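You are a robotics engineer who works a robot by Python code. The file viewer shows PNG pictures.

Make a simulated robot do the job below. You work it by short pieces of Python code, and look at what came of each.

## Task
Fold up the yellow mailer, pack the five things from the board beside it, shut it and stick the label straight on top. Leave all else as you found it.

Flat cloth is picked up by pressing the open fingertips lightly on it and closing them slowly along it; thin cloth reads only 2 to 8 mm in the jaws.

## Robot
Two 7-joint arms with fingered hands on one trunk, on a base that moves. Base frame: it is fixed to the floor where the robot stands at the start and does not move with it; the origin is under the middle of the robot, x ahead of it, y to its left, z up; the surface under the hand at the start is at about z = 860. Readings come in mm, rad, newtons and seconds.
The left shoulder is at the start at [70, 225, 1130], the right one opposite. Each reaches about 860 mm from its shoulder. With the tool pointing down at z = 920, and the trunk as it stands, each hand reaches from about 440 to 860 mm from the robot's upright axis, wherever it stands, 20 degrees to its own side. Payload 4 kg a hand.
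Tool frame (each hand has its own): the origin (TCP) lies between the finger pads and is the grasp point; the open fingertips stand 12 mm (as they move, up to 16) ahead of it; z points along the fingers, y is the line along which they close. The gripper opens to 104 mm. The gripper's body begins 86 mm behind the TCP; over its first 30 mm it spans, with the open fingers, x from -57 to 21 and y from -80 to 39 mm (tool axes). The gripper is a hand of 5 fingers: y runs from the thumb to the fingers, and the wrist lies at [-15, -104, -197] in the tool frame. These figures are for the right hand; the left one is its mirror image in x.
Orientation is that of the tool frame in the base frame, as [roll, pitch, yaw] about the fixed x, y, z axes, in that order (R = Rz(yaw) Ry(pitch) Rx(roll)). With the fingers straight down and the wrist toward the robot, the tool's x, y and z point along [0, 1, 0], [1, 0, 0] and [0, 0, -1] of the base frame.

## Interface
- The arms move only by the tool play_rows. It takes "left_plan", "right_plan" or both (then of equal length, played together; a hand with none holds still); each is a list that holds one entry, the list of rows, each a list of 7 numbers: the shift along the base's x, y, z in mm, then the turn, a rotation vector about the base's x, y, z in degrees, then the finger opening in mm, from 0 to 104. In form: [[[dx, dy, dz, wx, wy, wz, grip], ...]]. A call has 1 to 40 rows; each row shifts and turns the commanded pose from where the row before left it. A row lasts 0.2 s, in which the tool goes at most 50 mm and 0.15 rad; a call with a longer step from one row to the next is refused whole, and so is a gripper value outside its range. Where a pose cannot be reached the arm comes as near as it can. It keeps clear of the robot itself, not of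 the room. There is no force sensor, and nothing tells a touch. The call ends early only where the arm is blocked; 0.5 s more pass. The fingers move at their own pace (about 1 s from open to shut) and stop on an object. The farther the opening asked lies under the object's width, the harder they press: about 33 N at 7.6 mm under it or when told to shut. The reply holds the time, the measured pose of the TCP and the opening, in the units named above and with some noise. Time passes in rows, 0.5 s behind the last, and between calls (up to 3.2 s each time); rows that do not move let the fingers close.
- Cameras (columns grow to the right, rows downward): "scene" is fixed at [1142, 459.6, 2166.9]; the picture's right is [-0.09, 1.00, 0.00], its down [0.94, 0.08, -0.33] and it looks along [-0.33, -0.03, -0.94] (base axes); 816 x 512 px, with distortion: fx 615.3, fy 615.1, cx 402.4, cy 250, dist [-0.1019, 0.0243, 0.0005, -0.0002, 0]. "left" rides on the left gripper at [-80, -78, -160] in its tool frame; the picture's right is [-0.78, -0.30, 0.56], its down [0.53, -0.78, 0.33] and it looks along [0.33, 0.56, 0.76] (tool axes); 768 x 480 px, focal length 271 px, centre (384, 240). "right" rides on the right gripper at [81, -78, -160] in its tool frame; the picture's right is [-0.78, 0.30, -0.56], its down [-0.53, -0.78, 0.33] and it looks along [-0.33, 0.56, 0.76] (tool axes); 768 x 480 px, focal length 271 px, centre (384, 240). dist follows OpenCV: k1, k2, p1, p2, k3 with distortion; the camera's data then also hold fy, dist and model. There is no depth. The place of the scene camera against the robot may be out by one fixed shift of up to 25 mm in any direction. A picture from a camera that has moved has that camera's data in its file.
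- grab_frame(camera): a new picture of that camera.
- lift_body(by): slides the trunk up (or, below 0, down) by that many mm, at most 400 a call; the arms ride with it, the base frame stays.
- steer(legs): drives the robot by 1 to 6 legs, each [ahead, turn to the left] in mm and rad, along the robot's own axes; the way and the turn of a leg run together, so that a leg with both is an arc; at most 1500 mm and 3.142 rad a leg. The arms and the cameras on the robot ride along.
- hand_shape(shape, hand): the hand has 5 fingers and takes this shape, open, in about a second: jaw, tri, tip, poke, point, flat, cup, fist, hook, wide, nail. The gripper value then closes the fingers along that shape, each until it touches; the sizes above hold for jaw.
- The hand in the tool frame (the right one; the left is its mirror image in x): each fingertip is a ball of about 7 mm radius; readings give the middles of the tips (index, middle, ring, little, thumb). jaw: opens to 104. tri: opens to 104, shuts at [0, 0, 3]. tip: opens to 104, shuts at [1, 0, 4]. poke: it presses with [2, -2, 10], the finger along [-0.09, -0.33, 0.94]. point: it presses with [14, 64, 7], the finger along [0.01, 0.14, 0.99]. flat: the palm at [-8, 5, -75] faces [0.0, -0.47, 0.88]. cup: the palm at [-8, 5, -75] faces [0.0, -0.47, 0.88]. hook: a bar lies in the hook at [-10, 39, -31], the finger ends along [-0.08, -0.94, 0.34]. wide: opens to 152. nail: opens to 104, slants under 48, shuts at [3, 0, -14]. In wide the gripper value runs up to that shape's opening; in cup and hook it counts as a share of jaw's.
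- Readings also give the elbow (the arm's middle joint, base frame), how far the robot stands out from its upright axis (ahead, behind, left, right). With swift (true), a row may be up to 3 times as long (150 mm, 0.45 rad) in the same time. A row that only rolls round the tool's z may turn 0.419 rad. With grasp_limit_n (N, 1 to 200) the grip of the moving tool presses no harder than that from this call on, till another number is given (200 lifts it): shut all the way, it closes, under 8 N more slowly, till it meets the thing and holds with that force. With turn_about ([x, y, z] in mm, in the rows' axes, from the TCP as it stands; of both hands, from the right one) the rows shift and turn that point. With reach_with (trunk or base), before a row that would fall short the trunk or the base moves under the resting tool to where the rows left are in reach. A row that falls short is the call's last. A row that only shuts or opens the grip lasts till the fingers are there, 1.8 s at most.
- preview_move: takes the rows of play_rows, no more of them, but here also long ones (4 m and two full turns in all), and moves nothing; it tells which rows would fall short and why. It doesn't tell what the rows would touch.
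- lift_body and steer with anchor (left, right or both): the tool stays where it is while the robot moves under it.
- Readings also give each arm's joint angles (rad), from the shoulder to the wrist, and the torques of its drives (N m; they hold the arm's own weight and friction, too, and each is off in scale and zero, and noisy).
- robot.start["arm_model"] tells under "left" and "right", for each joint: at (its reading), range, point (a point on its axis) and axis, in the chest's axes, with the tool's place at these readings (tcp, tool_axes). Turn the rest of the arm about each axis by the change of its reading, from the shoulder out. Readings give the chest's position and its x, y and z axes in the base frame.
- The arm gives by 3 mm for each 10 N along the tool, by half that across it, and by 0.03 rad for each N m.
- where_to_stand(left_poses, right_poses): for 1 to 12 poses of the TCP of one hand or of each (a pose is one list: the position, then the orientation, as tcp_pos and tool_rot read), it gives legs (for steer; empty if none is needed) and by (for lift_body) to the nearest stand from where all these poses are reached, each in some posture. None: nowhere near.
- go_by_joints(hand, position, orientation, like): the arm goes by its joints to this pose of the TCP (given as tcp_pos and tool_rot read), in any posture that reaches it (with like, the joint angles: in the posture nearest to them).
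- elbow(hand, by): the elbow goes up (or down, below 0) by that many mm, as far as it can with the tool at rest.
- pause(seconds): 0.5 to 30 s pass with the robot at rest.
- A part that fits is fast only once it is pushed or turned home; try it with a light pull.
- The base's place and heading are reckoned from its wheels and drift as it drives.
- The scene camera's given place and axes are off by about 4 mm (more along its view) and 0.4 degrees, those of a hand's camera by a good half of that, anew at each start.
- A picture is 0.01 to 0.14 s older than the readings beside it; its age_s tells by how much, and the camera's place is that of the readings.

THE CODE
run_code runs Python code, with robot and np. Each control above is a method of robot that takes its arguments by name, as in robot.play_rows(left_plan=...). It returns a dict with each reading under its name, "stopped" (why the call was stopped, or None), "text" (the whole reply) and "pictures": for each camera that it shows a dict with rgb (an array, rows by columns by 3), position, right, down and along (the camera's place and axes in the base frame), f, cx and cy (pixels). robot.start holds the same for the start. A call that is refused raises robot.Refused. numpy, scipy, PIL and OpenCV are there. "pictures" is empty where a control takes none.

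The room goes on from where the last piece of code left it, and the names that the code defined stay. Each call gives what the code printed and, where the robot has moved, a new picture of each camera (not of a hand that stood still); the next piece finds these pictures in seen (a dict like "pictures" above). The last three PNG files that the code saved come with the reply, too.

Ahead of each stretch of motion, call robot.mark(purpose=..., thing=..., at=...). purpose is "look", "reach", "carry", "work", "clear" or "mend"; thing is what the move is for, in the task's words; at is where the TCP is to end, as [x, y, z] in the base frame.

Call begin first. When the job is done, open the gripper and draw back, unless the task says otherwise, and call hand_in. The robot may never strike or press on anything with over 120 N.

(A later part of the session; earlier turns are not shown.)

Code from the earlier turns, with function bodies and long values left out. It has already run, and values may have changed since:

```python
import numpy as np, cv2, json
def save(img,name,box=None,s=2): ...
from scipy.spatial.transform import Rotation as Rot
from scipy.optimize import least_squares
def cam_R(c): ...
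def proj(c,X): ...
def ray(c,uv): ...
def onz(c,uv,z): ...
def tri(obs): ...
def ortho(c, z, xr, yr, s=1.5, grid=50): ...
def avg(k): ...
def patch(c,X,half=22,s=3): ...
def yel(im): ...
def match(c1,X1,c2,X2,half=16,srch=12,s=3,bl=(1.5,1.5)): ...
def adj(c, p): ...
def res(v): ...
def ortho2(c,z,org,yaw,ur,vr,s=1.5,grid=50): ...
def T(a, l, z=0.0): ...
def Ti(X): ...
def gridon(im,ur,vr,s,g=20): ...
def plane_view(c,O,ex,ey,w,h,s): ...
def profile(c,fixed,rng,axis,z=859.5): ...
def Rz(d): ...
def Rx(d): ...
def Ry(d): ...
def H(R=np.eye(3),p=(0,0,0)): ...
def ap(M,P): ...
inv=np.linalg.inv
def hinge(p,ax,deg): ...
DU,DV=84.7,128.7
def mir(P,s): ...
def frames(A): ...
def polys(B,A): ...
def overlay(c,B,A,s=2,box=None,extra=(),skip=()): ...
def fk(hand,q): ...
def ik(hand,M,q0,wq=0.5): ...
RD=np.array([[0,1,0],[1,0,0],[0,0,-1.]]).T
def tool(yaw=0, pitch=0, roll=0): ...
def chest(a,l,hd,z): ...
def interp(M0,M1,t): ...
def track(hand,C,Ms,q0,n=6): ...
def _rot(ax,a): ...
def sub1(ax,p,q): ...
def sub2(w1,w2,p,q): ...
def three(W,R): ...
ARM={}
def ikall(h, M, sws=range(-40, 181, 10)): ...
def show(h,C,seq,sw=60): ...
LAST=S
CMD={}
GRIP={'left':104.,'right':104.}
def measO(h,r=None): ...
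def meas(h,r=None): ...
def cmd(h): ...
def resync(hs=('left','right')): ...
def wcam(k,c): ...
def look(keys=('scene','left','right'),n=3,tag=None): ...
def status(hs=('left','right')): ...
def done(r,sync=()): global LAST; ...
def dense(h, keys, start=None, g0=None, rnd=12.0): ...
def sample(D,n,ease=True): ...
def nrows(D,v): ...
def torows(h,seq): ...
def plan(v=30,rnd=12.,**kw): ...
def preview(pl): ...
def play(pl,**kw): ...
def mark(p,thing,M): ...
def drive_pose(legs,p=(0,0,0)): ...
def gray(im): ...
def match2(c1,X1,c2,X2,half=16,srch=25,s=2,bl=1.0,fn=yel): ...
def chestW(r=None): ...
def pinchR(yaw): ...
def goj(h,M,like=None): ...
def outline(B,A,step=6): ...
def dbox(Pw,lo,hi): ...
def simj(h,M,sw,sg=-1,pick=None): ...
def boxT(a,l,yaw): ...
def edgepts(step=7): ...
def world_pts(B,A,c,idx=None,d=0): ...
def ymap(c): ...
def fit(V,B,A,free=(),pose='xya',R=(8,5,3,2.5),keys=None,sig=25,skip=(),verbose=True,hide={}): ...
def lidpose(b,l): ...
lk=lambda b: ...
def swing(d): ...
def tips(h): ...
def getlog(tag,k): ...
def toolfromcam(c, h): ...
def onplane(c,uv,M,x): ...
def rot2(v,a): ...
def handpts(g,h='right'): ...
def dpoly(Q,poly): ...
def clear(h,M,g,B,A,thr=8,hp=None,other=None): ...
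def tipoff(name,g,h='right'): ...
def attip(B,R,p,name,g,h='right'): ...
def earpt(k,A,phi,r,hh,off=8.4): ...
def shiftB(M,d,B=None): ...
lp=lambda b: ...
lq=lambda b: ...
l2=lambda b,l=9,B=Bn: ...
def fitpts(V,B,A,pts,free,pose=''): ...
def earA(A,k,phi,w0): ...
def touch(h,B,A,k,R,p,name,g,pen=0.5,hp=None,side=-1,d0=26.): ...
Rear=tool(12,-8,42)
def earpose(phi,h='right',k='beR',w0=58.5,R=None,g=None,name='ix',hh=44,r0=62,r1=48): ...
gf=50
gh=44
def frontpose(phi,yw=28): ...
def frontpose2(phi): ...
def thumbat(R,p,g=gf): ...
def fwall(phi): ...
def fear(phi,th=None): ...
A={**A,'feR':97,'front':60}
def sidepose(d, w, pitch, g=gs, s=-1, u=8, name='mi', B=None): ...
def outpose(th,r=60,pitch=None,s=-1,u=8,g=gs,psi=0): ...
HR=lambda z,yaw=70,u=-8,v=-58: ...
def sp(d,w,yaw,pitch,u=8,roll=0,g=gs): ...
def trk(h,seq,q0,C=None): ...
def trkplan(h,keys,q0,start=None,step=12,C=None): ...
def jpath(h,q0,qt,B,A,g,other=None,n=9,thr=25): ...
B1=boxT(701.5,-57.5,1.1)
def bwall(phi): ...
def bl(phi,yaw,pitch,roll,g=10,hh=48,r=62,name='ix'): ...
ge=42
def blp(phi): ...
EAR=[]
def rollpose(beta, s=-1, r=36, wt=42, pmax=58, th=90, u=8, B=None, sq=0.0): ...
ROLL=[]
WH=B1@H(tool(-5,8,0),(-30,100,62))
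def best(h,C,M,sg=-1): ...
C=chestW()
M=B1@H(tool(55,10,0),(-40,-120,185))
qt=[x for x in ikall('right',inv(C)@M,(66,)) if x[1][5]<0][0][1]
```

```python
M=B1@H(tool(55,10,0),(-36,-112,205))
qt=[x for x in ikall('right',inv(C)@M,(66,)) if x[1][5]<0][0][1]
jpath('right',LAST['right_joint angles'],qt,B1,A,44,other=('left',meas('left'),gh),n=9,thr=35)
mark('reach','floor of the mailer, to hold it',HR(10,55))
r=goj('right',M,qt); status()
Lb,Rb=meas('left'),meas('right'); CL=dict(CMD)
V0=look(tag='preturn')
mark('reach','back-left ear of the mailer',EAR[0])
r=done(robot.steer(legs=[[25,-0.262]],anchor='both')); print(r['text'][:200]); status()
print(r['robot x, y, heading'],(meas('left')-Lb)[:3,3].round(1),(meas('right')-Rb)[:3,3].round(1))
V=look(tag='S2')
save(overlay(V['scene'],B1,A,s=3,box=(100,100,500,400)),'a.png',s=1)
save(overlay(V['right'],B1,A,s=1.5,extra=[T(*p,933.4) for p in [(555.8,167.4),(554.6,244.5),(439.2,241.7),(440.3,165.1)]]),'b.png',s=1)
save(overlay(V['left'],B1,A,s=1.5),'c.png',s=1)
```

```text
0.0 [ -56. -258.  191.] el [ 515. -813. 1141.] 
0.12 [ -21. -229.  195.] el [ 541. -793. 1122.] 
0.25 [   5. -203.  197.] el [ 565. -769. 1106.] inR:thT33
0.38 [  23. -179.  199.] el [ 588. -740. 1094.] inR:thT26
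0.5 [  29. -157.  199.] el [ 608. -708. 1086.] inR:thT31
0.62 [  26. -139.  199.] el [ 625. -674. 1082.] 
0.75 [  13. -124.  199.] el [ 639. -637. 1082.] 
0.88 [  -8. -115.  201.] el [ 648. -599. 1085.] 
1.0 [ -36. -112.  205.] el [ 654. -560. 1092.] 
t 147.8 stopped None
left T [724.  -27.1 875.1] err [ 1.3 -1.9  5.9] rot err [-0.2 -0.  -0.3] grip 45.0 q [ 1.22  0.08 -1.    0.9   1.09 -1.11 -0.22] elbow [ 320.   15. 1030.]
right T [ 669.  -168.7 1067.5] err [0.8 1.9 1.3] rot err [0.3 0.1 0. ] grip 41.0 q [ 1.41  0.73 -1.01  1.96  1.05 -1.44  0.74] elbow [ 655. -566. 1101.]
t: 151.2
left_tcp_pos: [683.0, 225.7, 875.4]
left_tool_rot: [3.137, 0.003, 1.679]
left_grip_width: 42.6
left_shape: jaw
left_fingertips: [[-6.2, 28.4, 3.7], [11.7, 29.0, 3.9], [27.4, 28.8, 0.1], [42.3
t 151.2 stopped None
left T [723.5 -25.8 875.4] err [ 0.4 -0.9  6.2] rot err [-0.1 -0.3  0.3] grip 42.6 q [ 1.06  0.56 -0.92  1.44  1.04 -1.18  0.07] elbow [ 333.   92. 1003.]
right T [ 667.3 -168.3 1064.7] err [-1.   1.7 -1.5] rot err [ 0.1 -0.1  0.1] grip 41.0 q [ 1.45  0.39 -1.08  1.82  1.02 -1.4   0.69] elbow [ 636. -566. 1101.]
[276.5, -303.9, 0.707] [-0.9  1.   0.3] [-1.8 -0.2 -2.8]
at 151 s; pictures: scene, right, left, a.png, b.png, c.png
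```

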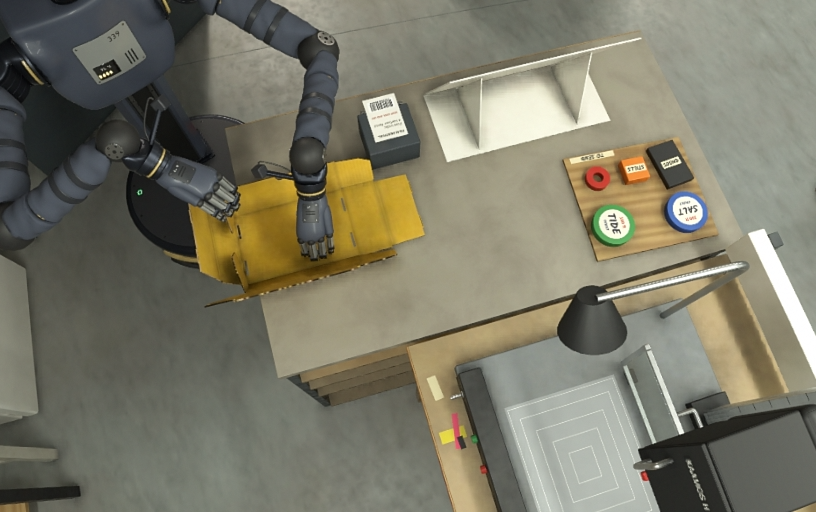

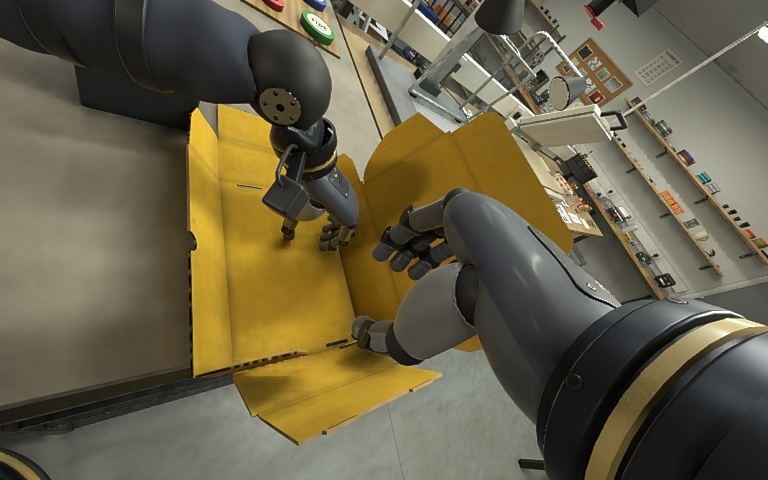

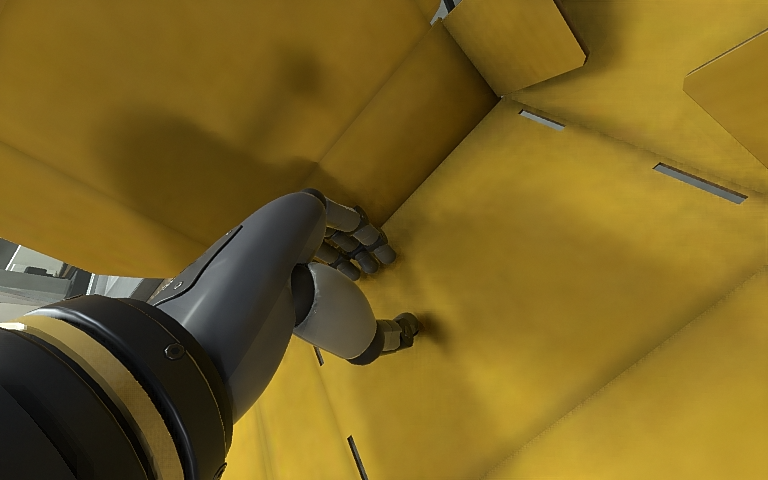

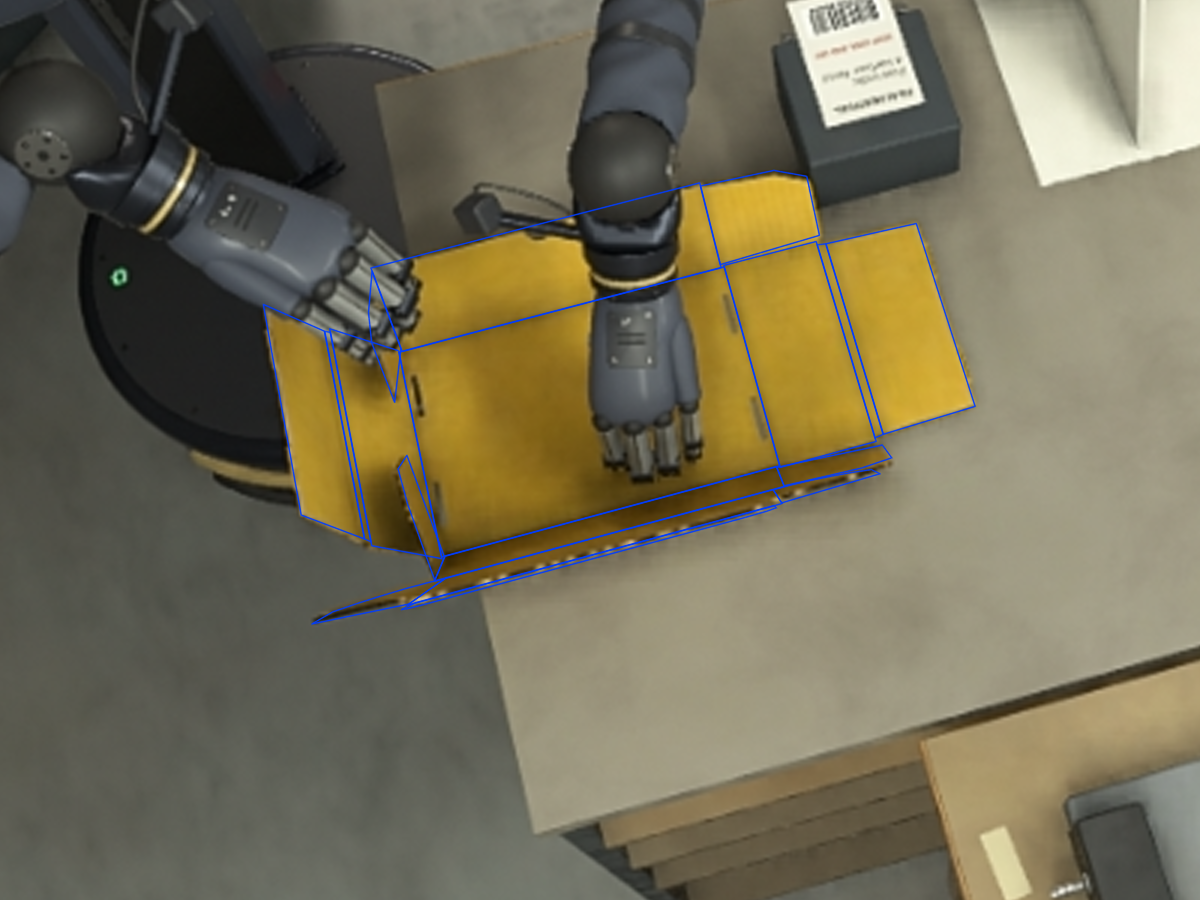

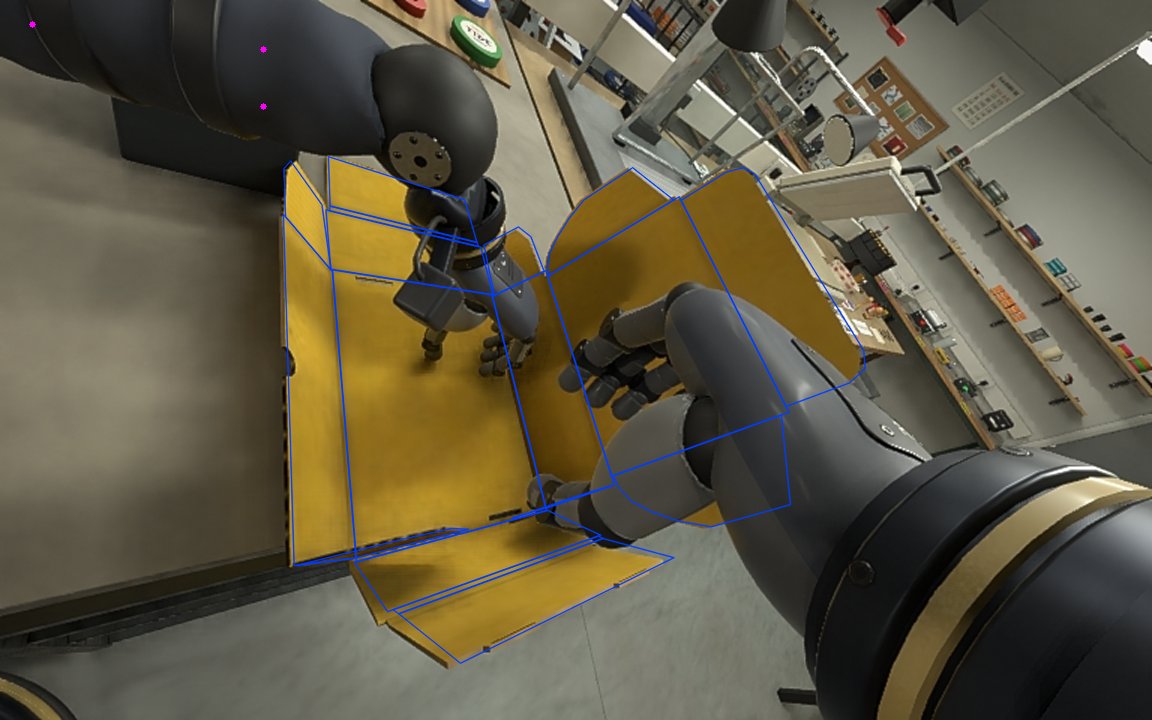

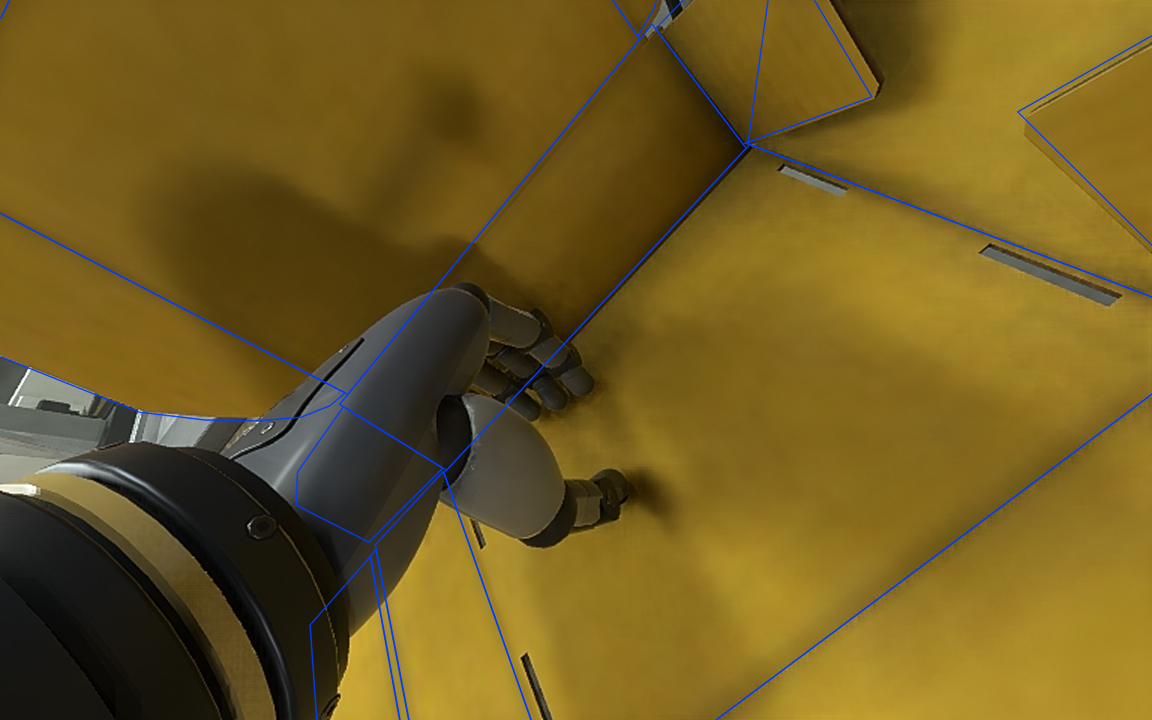

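```python
def flowreloc(pairs,zf=861.5,far=None):
    # pairs: (cam before, cam after, mask of still things near table height); solves a planar shift of the 'after' cameras
    data=[]
    for c0,c1,mask in pairs:
        g0=cv2.cvtColor(c0['rgb'],cv2.COLOR_RGB2GRAY); g1=cv2.cvtColor(c1['rgb'],cv2.COLOR_RGB2GRAY)
        p0=cv2.goodFeaturesToTrack(g0,200,0.01,7,mask=mask); p1,st,_=cv2.calcOpticalFlowPyrLK(g0,g1,p0,None,winSize=(15,15),maxLevel=3)
        p0=p0[st[:,0]==1,0];p1=p1[st[:,0]==1,0]
        X=[]
        for p in p0:
            d=ray(c0,p); d=np.ravel(d[1] if isinstance(d,tuple) else d); t=(zf-c0['position'][2])/d[2] if d[2]<-0.15 else 3000; X.append(c0['position']+d*min(t,3000))
        data.append((c1,np.array(X),p1))
    c=T(700,-50,0)
    def G(x): return H(p=c)@H(Rz(x[2]),(x[0],x[1],0))@H(p=-c)
    def f(x): return np.concatenate([(proj(c1,ap(inv(G(x)),X))-p).ravel() for c1,X,p in data])
    so=least_squares(f,np.zeros(3),loss='cauchy',f_scale=0.5); print('shift',so.x.round(2),'med',np.median(abs(so.fun)).round(2),len(so.fun)//2); return G(so.x)
mr=np.zeros((480,768),np.uint8); mr[200:450,150:340]=255; mr[0:190,380:768]=255; mr[190:290,590:768]=255
ml=np.zeros((480,768),np.uint8); ml[0:260,420:768]=255; ml[420:480,330:400]=255
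G=flowreloc([(V0['right'],V['right'],mr),(V0['left'],V['left'],ml)])
G1=flowreloc([(V0['right'],V['right'],mr)])
B2,A2=fit(V,B1,A,['outR','front','back'],'xya',keys=('right',),skip=('lid','tuck','dustL','dustR'))
B2,A2=fit(V,B1,A,['outR','front'],'xya',keys=('scene',),skip=('lid','tuck','dustL','dustR','back'))
```

```text
shift [ 0.41  0.34 -0.08] med 0.28 244
shift [ 1.66  1.98 -0.09] med 0.23 200
box [696.1 -56.2 861.2] rpy [0.  0.  0.5] {'outR': '60.5±0.3', 'front': '56.5±0.4', 'back': '49.5±3.1'} n [('right', 150)] med 0.74
box [703.7 -57.1 861.2] rpy [0.  0.  1.4] {'outR': '62.0±0.4', 'front': '52.4±1.5'} n [('scene', 138)] med 0.45
at 151 s; pictures: none, as the robot has not moved
```

```python
A.update(front=55,back=59)
def chk(pl,B,A,thr=10,step=1):
    n=len(next(iter(pl.values())))
    for i in range(0,n,step):
        s=''
        for h in pl:
            o='left' if h=='right' else 'right'; M,g=pl[h][i]; oth=(o,*pl[o][i]) if o in pl else (o,meas(o),GRIP[o])
            s+=f" | {h[0]} {ap(inv(B),M[:3,3]).round()} {clear(h,M,g,B,A,thr=thr,other=oth)}"
        print(i,s)
E0=blp(-3)[0]
kl=[(shiftB(cmd('left'),(0,4,40),B1),42),(B1@H(tool(-6,6,0),(35,130,105)),42),(shiftB(E0,(-8,10,72),B1),42),(shiftB(E0,(8,6,34),B1),42),(shiftB(E0,(7,2,0),B1),42)]
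kr=[(B1@H(tool(55,8,0),(-30,-100,190)),44),(HR(120,55,u=-12,v=-66),44),(HR(60,55),44),(HR(9,55),44)]
pl=plan(left=kl,right=kr,v=26); chk(pl,B1,A,thr=14); preview(pl)
```

```text
0  | l [23. 33. 19.] base:miT3 table:miT5 | r [ -34. -108.  200.] 
1  | l [23. 36. 37.]  | r [ -31. -101.  190.] 
2  | l [24. 48. 54.]  | r [-27. -94. 177.] 
3  | l [27. 68. 67.]  | r [-23. -87. 164.] 
4  | l [29. 88. 80.]  | r [-20. -80. 150.] 
5  | l [ 32. 109.  92.]  | r [-16. -74. 136.] 
6  | l [ 37. 129. 102.]  | r [-13. -68. 122.] 
7  | l [ 49. 148. 105.]  | r [-11. -64. 107.] 
8  | l [ 64. 167. 105.]  | r [-10. -62.  91.] 
9  | l [ 79. 185. 105.]  | r [ -9. -60.  76.] 
10  | l [ 93. 200. 101.]  | r [ -8. -59.  60.] 
11  | l [103. 203.  84.]  | r [ -8. -58.  44.] 
12  | l [110. 200.  62.] beL:ixT12 dustL:ixP12 | r [ -8. -58.  29.] base:miT13
13  | l [110. 198.  43.] beL:ixM9 dustL:ixP13 | r [ -8. -58.  16.] base:miT0 table:miT3
14  | l [110. 197.  33.] beL:ixM6 outL:thT11 brL:thT12 table:thT14 | r [ -8. -58.   9.] base:miT-7 table:miT-4
15 rows: every row is in reach
left fingertips at the last pose, as now bent (base frame): [[733.0, 417.0, 902.0], [728.0, 434.0, 902.0], [721.0, 448.0, 906.0], [716.0, 462.0, 918.0], [681.0, 403.0, 889.0]]
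right fingertips at the last pose, as now bent (base frame): [[685.0, 162.0, 866.0], [702.0, 159.0, 866.0], [718.0, 155.0, 870.0], [734.0, 154.0, 882.0], [678.0, 105.0, 867.0]]
at 151 s; pictures: scene
```

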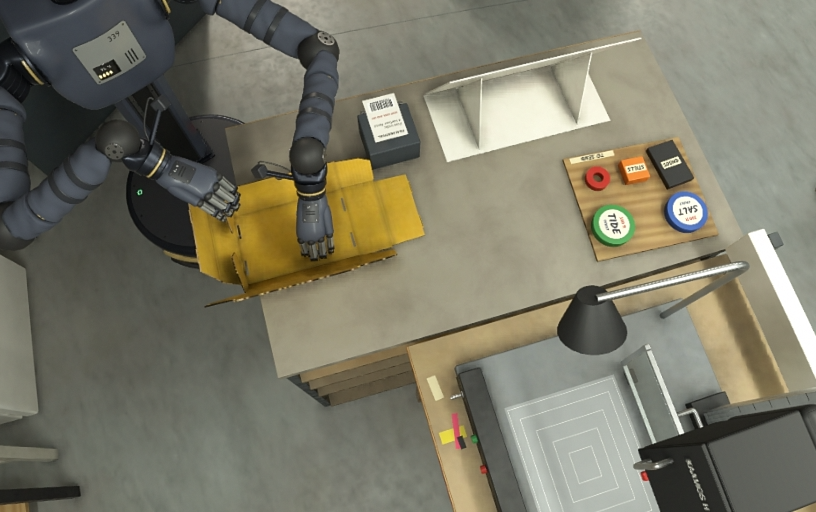

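```python
kl2=kl[:3]
Q,E=trkplan('left',kl+[(M,42) for M in EAR],LAST['left_joint angles']); C=chestW()
print(np.array([Ti(ap(C,fk('left',q)[1][3])) for q in Q[::6]]).round(), E.max())
kr=[(B1@H(tool(55,8,0),(-30,-100,190)),44),(HR(120,55,u=-10,v=-66),44),(HR(60,55,u=-6),44),(HR(9,55,u=-6),44)]
pl=plan(left=kl2,right=kr,v=21); chk(pl,B1,A,thr=14,step=2)
mark('reach','back-left ear of the mailer, the right hand holding the floor',kl2[-1][0])
r=play(pl); status()
V=look(tag='overbeL')
save(overlay(V['scene'],B1,A,s=3,box=(100,100,500,400)),'a.png',s=1)
save(overlay(V['right'],B1,A,s=1.5),'b.png',s=1)
save(overlay(V['left'],B1,A,s=1.5),'c.png',s=1)
```

```text
[[ 333.   91. 1004.]
 [ 330.  104. 1026.]
 [ 323.  114. 1041.]
 [ 342.  103. 1048.]
 [ 361.   83. 1036.]
 [ 317.  108. 1016.]
 [ 275.  126. 1005.]
 [ 290.  107.  982.]] 0.00022961878129597316
0  | l [23. 33. 17.] base:miT1 table:miT4 | r [ -34. -108.  199.] 
2  | l [23. 42. 49.]  | r [-26. -93. 175.] 
4  | l [27. 73. 70.]  | r [-17. -78. 145.] 
6  | l [ 32. 107.  91.]  | r [-10. -66. 115.] 
8  | l [ 43. 139. 104.]  | r [ -7. -61.  81.] 
10  | l [ 67. 170. 105.]  | r [ -6. -58.  48.] 
12  | l [ 89. 198. 105.]  | r [ -6. -58.  17.] base:miT1 table:miT3
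t 155.2 stopped None
left T [794.  151.3 969.9] err [0.7 2.4 3.9] rot err [-0.5 -0.   0.2] grip 43.3 q [ 1.24  0.55 -0.75  0.96  1.09 -1.01 -0.17] elbow [ 354.   96. 1048.]
right T [ 698.5 -112.3  875.6] err [0.7 3.8 5.4] rot err [ 0.3 -0.1  0.2] grip 43.9 q [ 1.23  0.22 -1.28  1.44  0.87 -1.17  0.56] elbow [ 615. -514. 1027.]
at 155 s; pictures: scene, right, left, a.png, b.png, c.png
```

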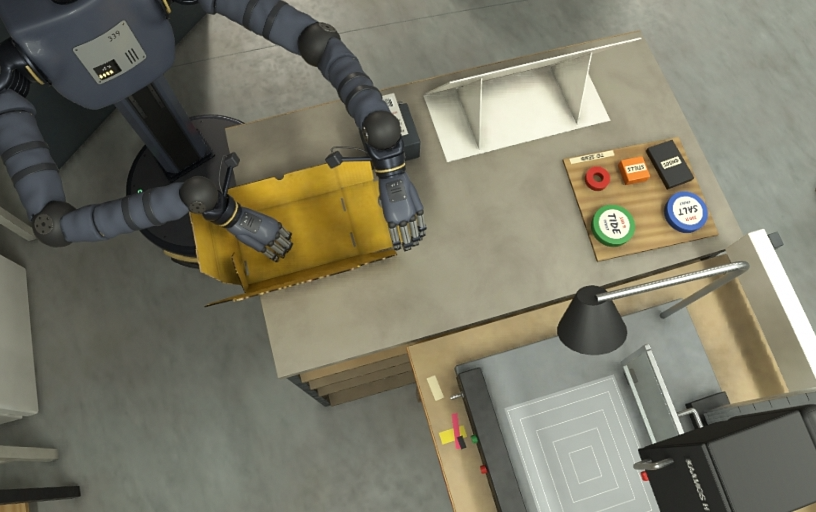

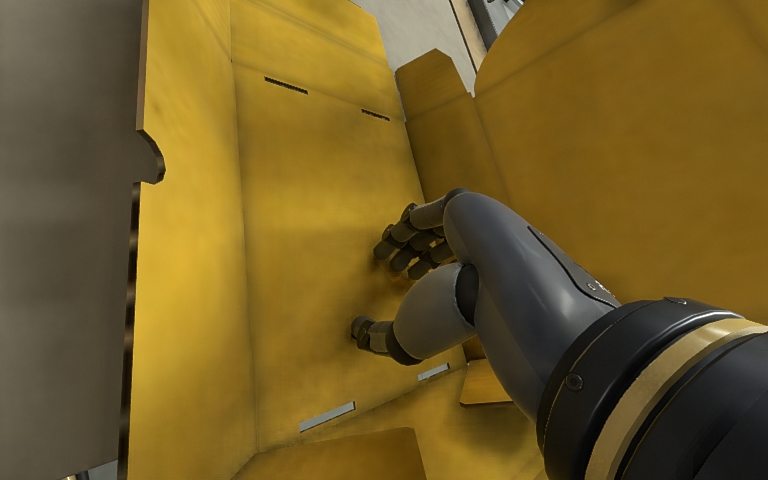

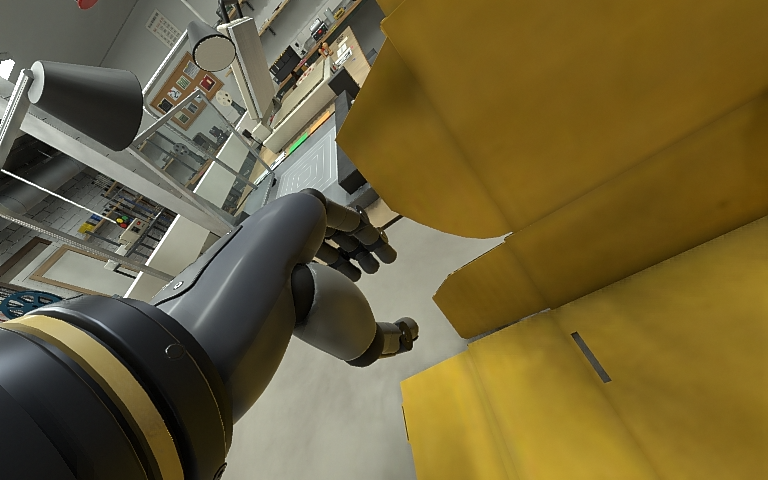

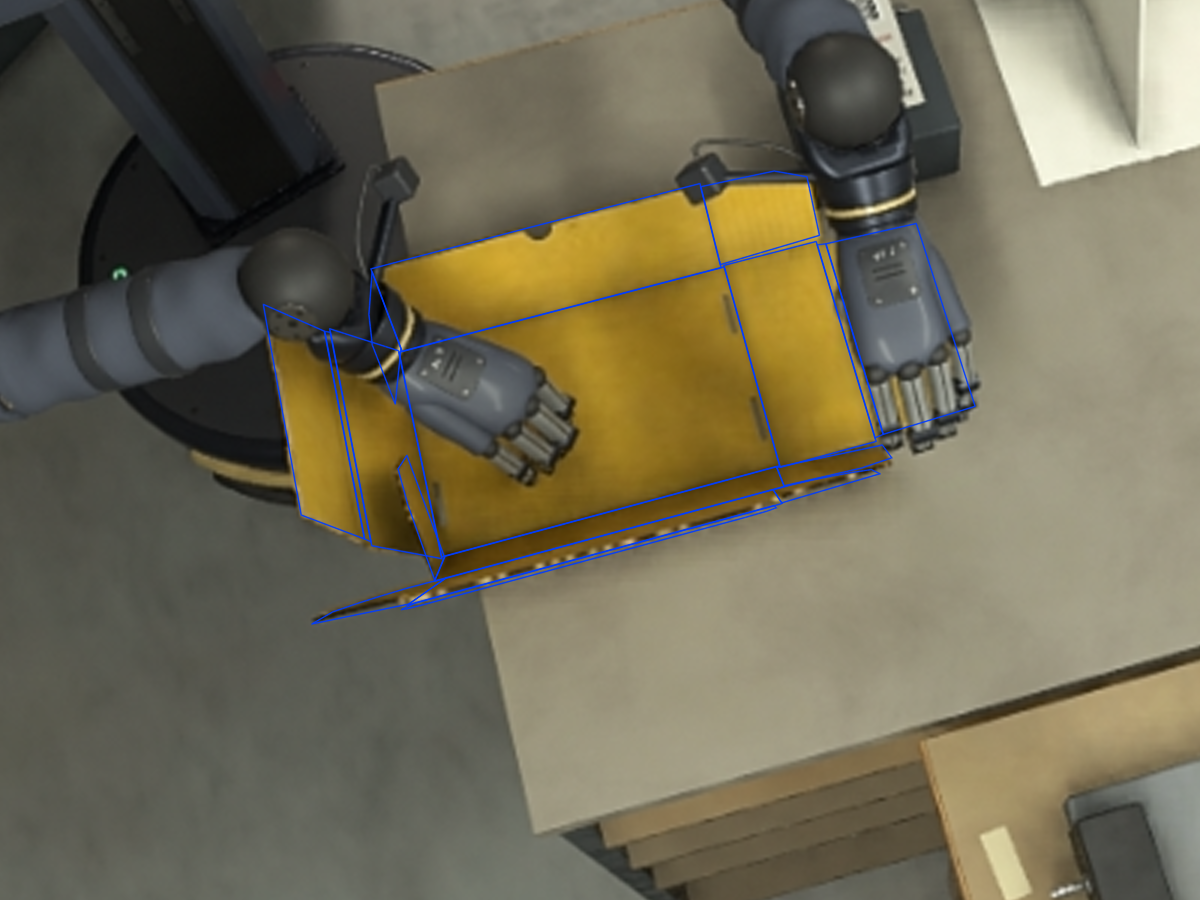

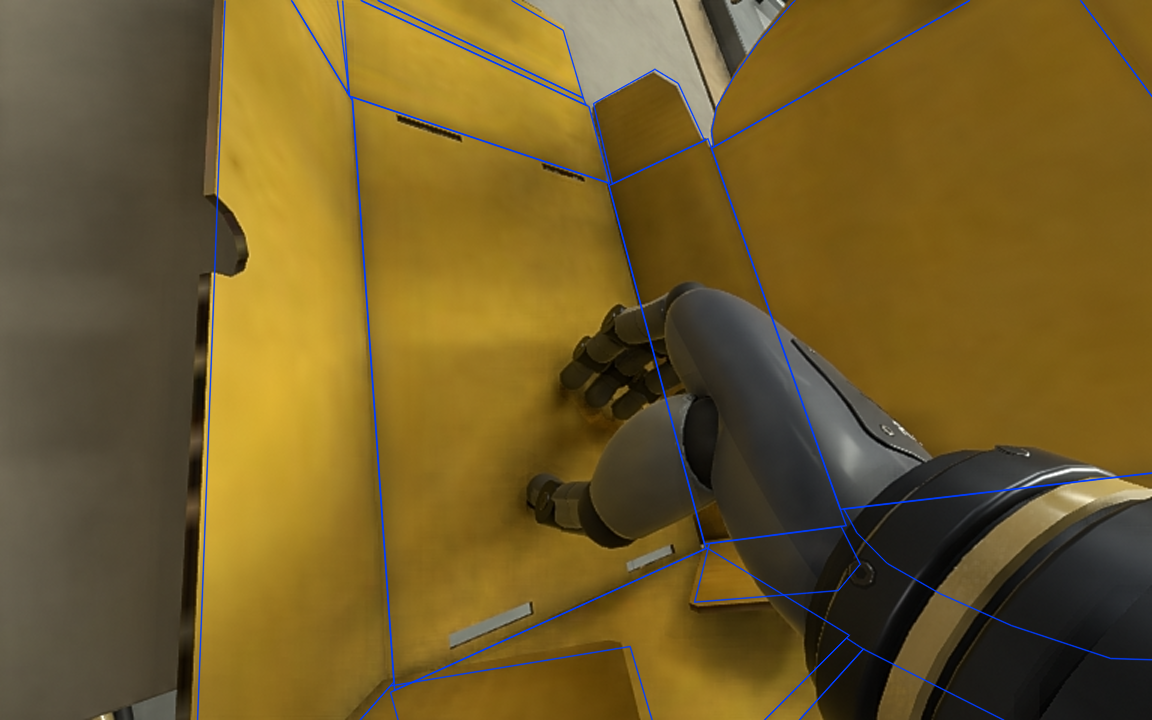

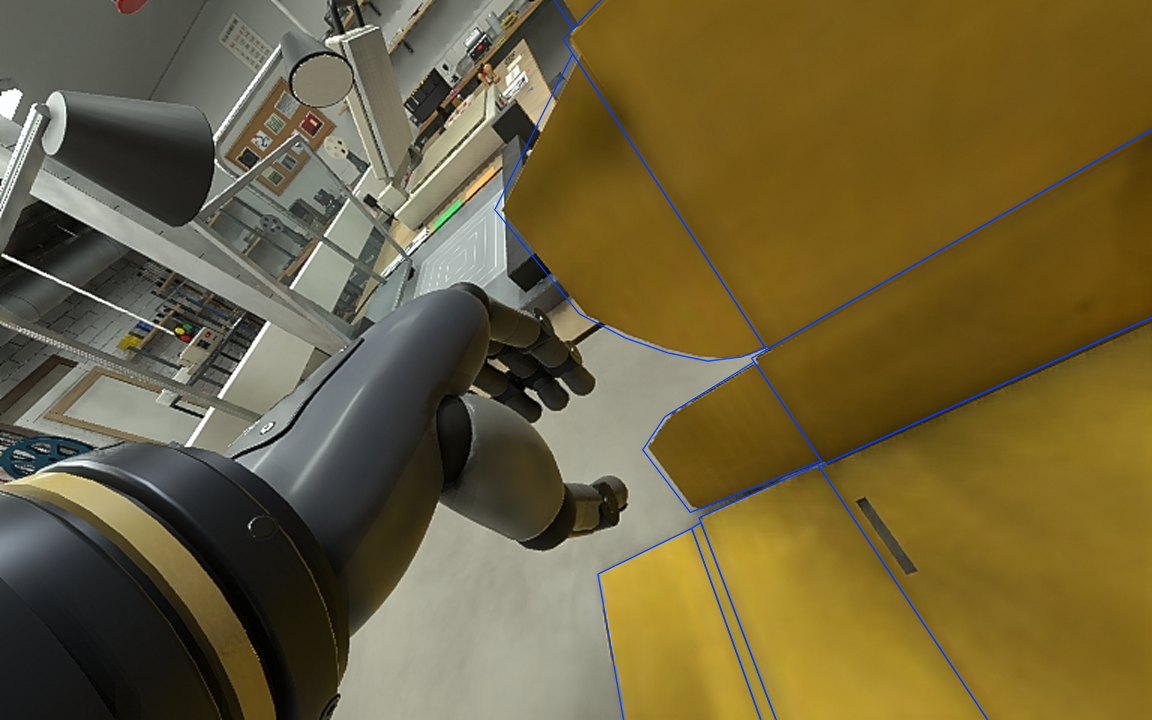

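```python
def blp(phi):
    yaw=np.interp(phi,[0,60,120,170],[0,-4,-6,-6]); pitch=np.interp(phi,[0,60,120,170],[14,14,18,24])
    M,Aa=bl(phi,yaw,pitch,0,g=ge,hh=np.interp(phi,[0,60,170],[51,44,42]),r=np.interp(phi,[0,90,170],[61,55,55]))
    return M,Aa
E0=blp(-7)[0]
kl=[(shiftB(E0,(6,6,40),B1),42),(shiftB(E0,(7,2,4),B1),42)]+[(blp(p)[0],42) for p in (0,20,40,60,80,100)]
for M,g in kl[:2]: print(ap(inv(B1),M[:3,3]).round(),clear('left',M,g,B1,{**A,'beL':-7},thr=14))
pl=plan(left=kl,v=20,rnd=7); preview(pl)
mark('work','back-left ear of the mailer',kl[-1][0])
r=play(pl); status()
A.update(beL=100,back=62)
V=look(tag='beL100')
save(overlay(V['scene'],B1,A,s=3,box=(100,100,500,400)),'a.png',s=1)
save(overlay(V['right'],B1,A,s=1.5),'b.png',s=1)
save(overlay(V['left'],B1,A,s=1.5),'c.png',s=1)
```

```text
[114. 196.  69.] dustL:ixP5
[115. 192.  33.] beL:thT6 outL:thT11 dustL:ixP7 table:thT14
13 rows: every row is in reach
left fingertips at the last pose, as now bent (base frame): [[680.0, 325.0, 934.0], [675.0, 342.0, 934.0], [671.0, 357.0, 938.0], [665.0, 371.0, 950.0], [625.0, 316.0, 918.0]]
t 158.3 stopped None
left T [727.1  77.2 928.6] err [-0.   1.1  4.5] rot err [-0.3 -0.3  0.2] grip 43.0 q [ 0.96  0.75 -0.74  1.5   1.03 -0.95  0.07] elbow [276. 126. 998.]
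right T [ 699.  -112.   875.7] err [1.1 4.2 5.5] rot err [ 0.2 -0.2  0.2] grip 43.4 q [ 1.23  0.21 -1.27  1.44  0.88 -1.18  0.56] elbow [ 614. -513. 1026.]
at 158 s; pictures: scene, left, a.png, b.png, c.png
```

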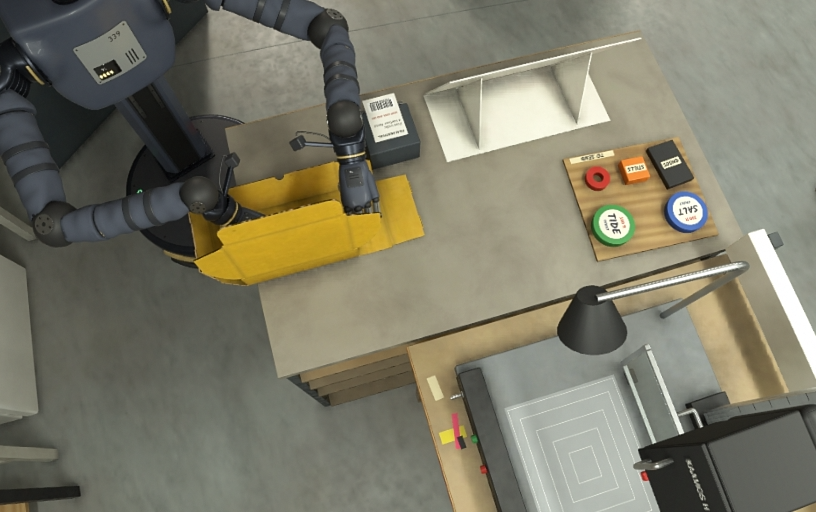

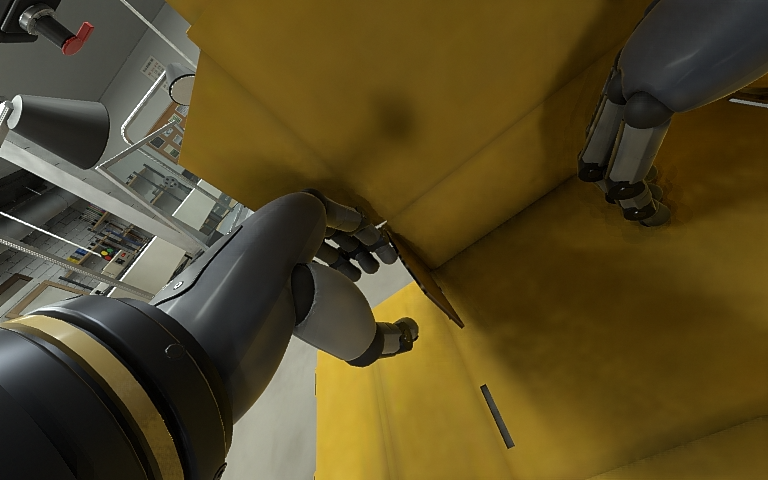

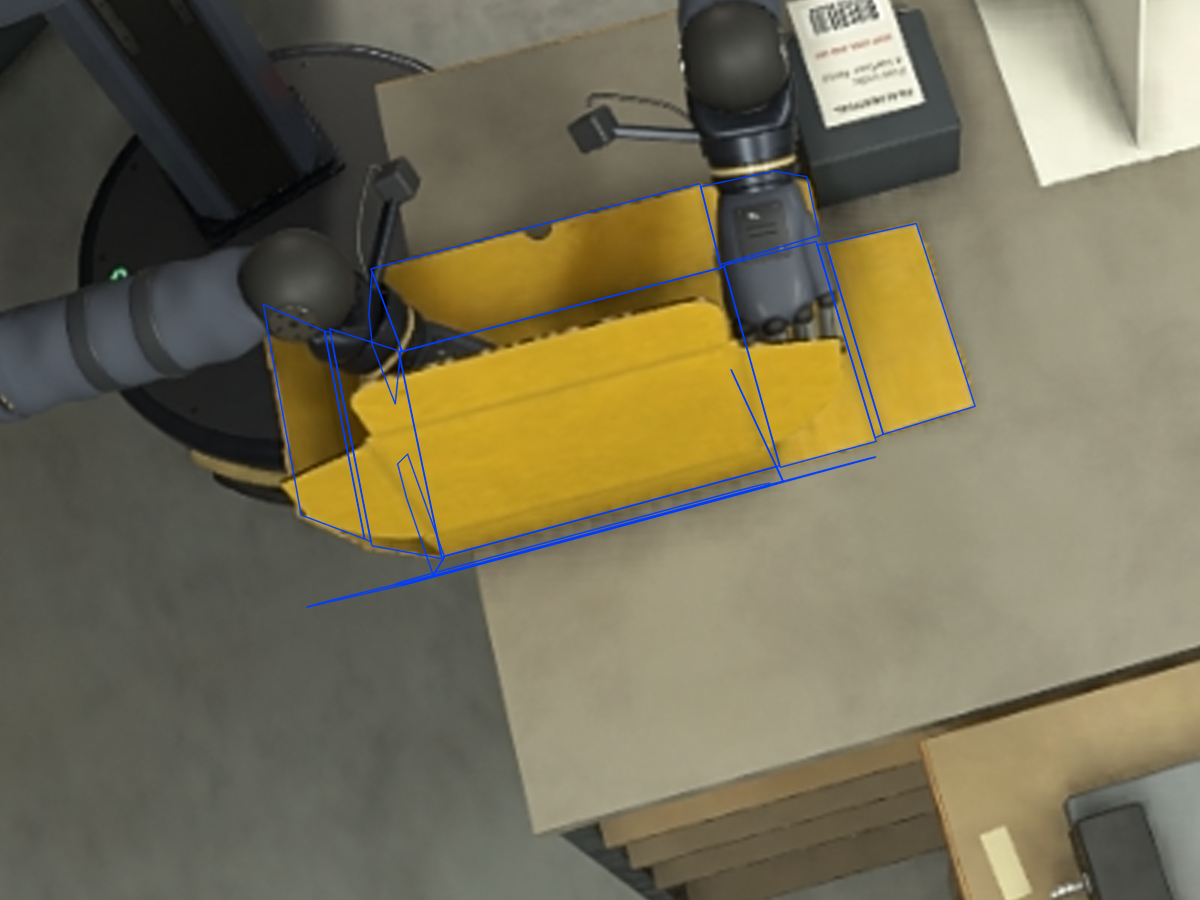

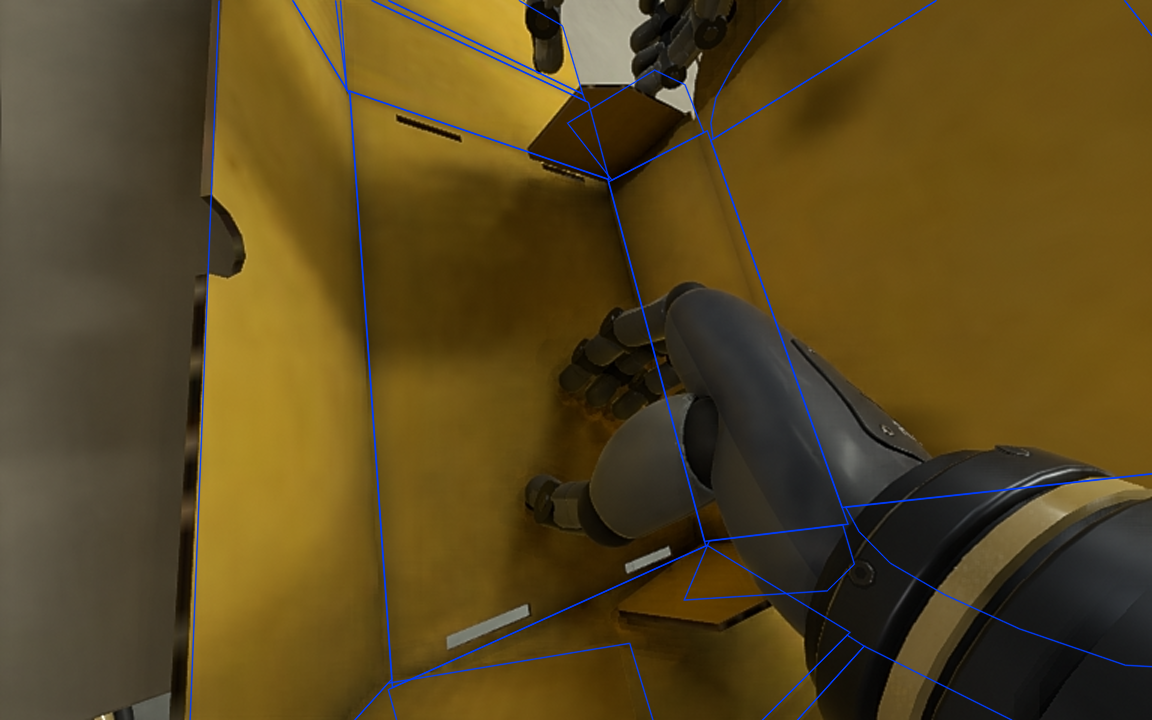

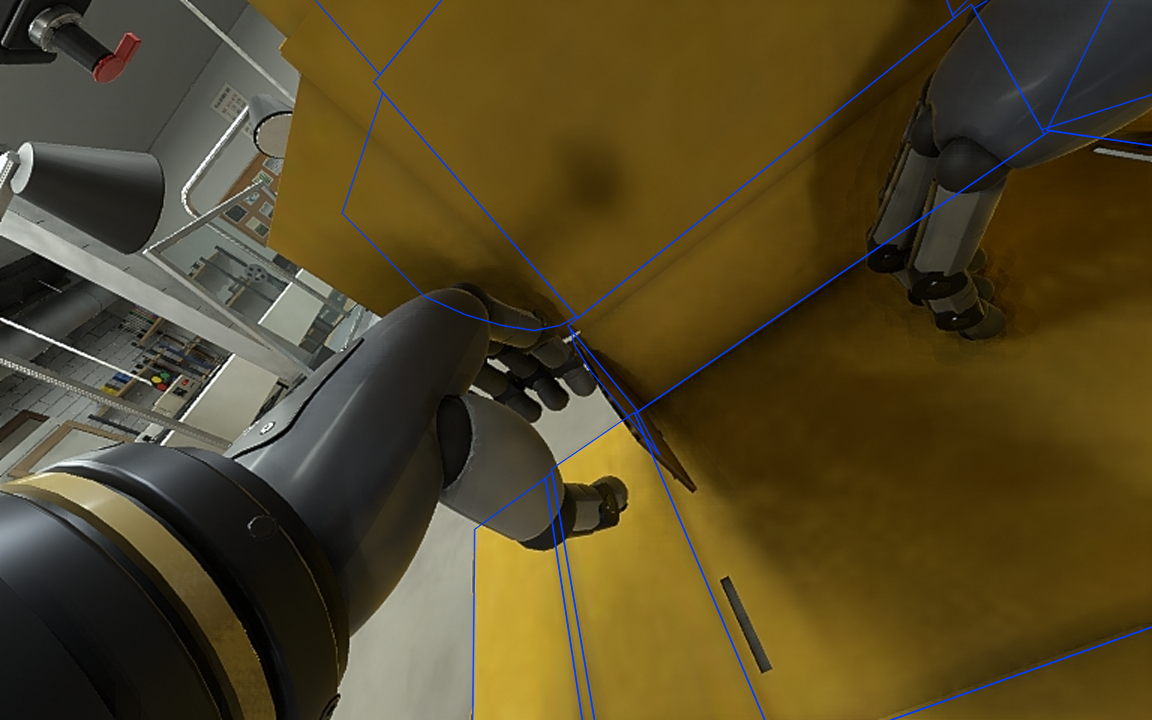

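```python
save(V['right']['rgb'],'a.png',box=(330,0,510,140),s=6)
save(V['left']['rgb'],'b.png',box=(320,170,500,350),s=5)
A.update(back=84,lid=8,beL=103)
B2,A2=fitpts(V,B1,A,[('right','beL',(140.5,206.5),(583/1.5,85/1.5)),('right','beL',(152.5,183),(628/1.5,86/1.5)),('right','beL',(89,203),(530/1.5,157/1.5)),('left','beL',(89,203),(694/1.5,490/1.5)),
   ('right','beR',(140.5,-206.5),(722/1.5,626/1.5)),('right','beR',(89,-203),(620/1.5,613/1.5)),('scene','dustR',(295,-183.3),(100+281/3-.33,100+487/3-.33)),('scene','dustL',(295,183.3),(100+841/3-.33,100+340/3-.33)),('scene','lid',(324.1,118),(100+737/3-.33,100+341/3-.33)),('scene','lid',(324.1,-118),(100+368/3-.33,100+440/3-.33))],['back','beL','beR','lid','dustL','dustR'])
tp=ap(meas('left'),np.array(LAST['left_fingertips'])); print(ap(inv(B1),tp).round(1)); print(ap(inv(B1@frames(A2)['beL']),tp).round(1))
print(clear('left',meas('left'),42,B1,A2,thr=15),'|',clear('right',meas('right'),44,B1,A2,thr=25))
save(overlay(V['scene'],B1,A2,s=3,box=(100,100,500,400)),'c.png',s=1)
```

```text
box [701.5 -57.5 861.2] rpy [0.  0.  1.1] {'back': 84.9, 'beL': 100.8, 'beR': 83.4, 'lid': 8.2, 'dustL': -3.0, 'dustR': -1.6} res [-1.4  1.5 -1.3 -2.   0.5  0.2  0.2 -0.5  0.7  1.5  3.  -3.2 -0.8  0.2  0.4 -0.1  0.2  0.1 -0.6 -0.1]
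[[ 53.7 125.8  71.3]
 [ 57.  142.4  71.6]
 [ 58.2 159.   75.4]
 [ 58.1 173.6  87.3]
 [  1.7 137.   56.2]]
[[152.9 162.8  -6.5]
 [153.6 156.5 -22.3]
 [157.5 152.6 -38.5]
 [169.3 151.  -52.9]
 [133.3 210.3 -27. ]]
beL:ixT-3 | base:miT-1 table:miT1
at 158 s; pictures: a.png, b.png, c.png
```

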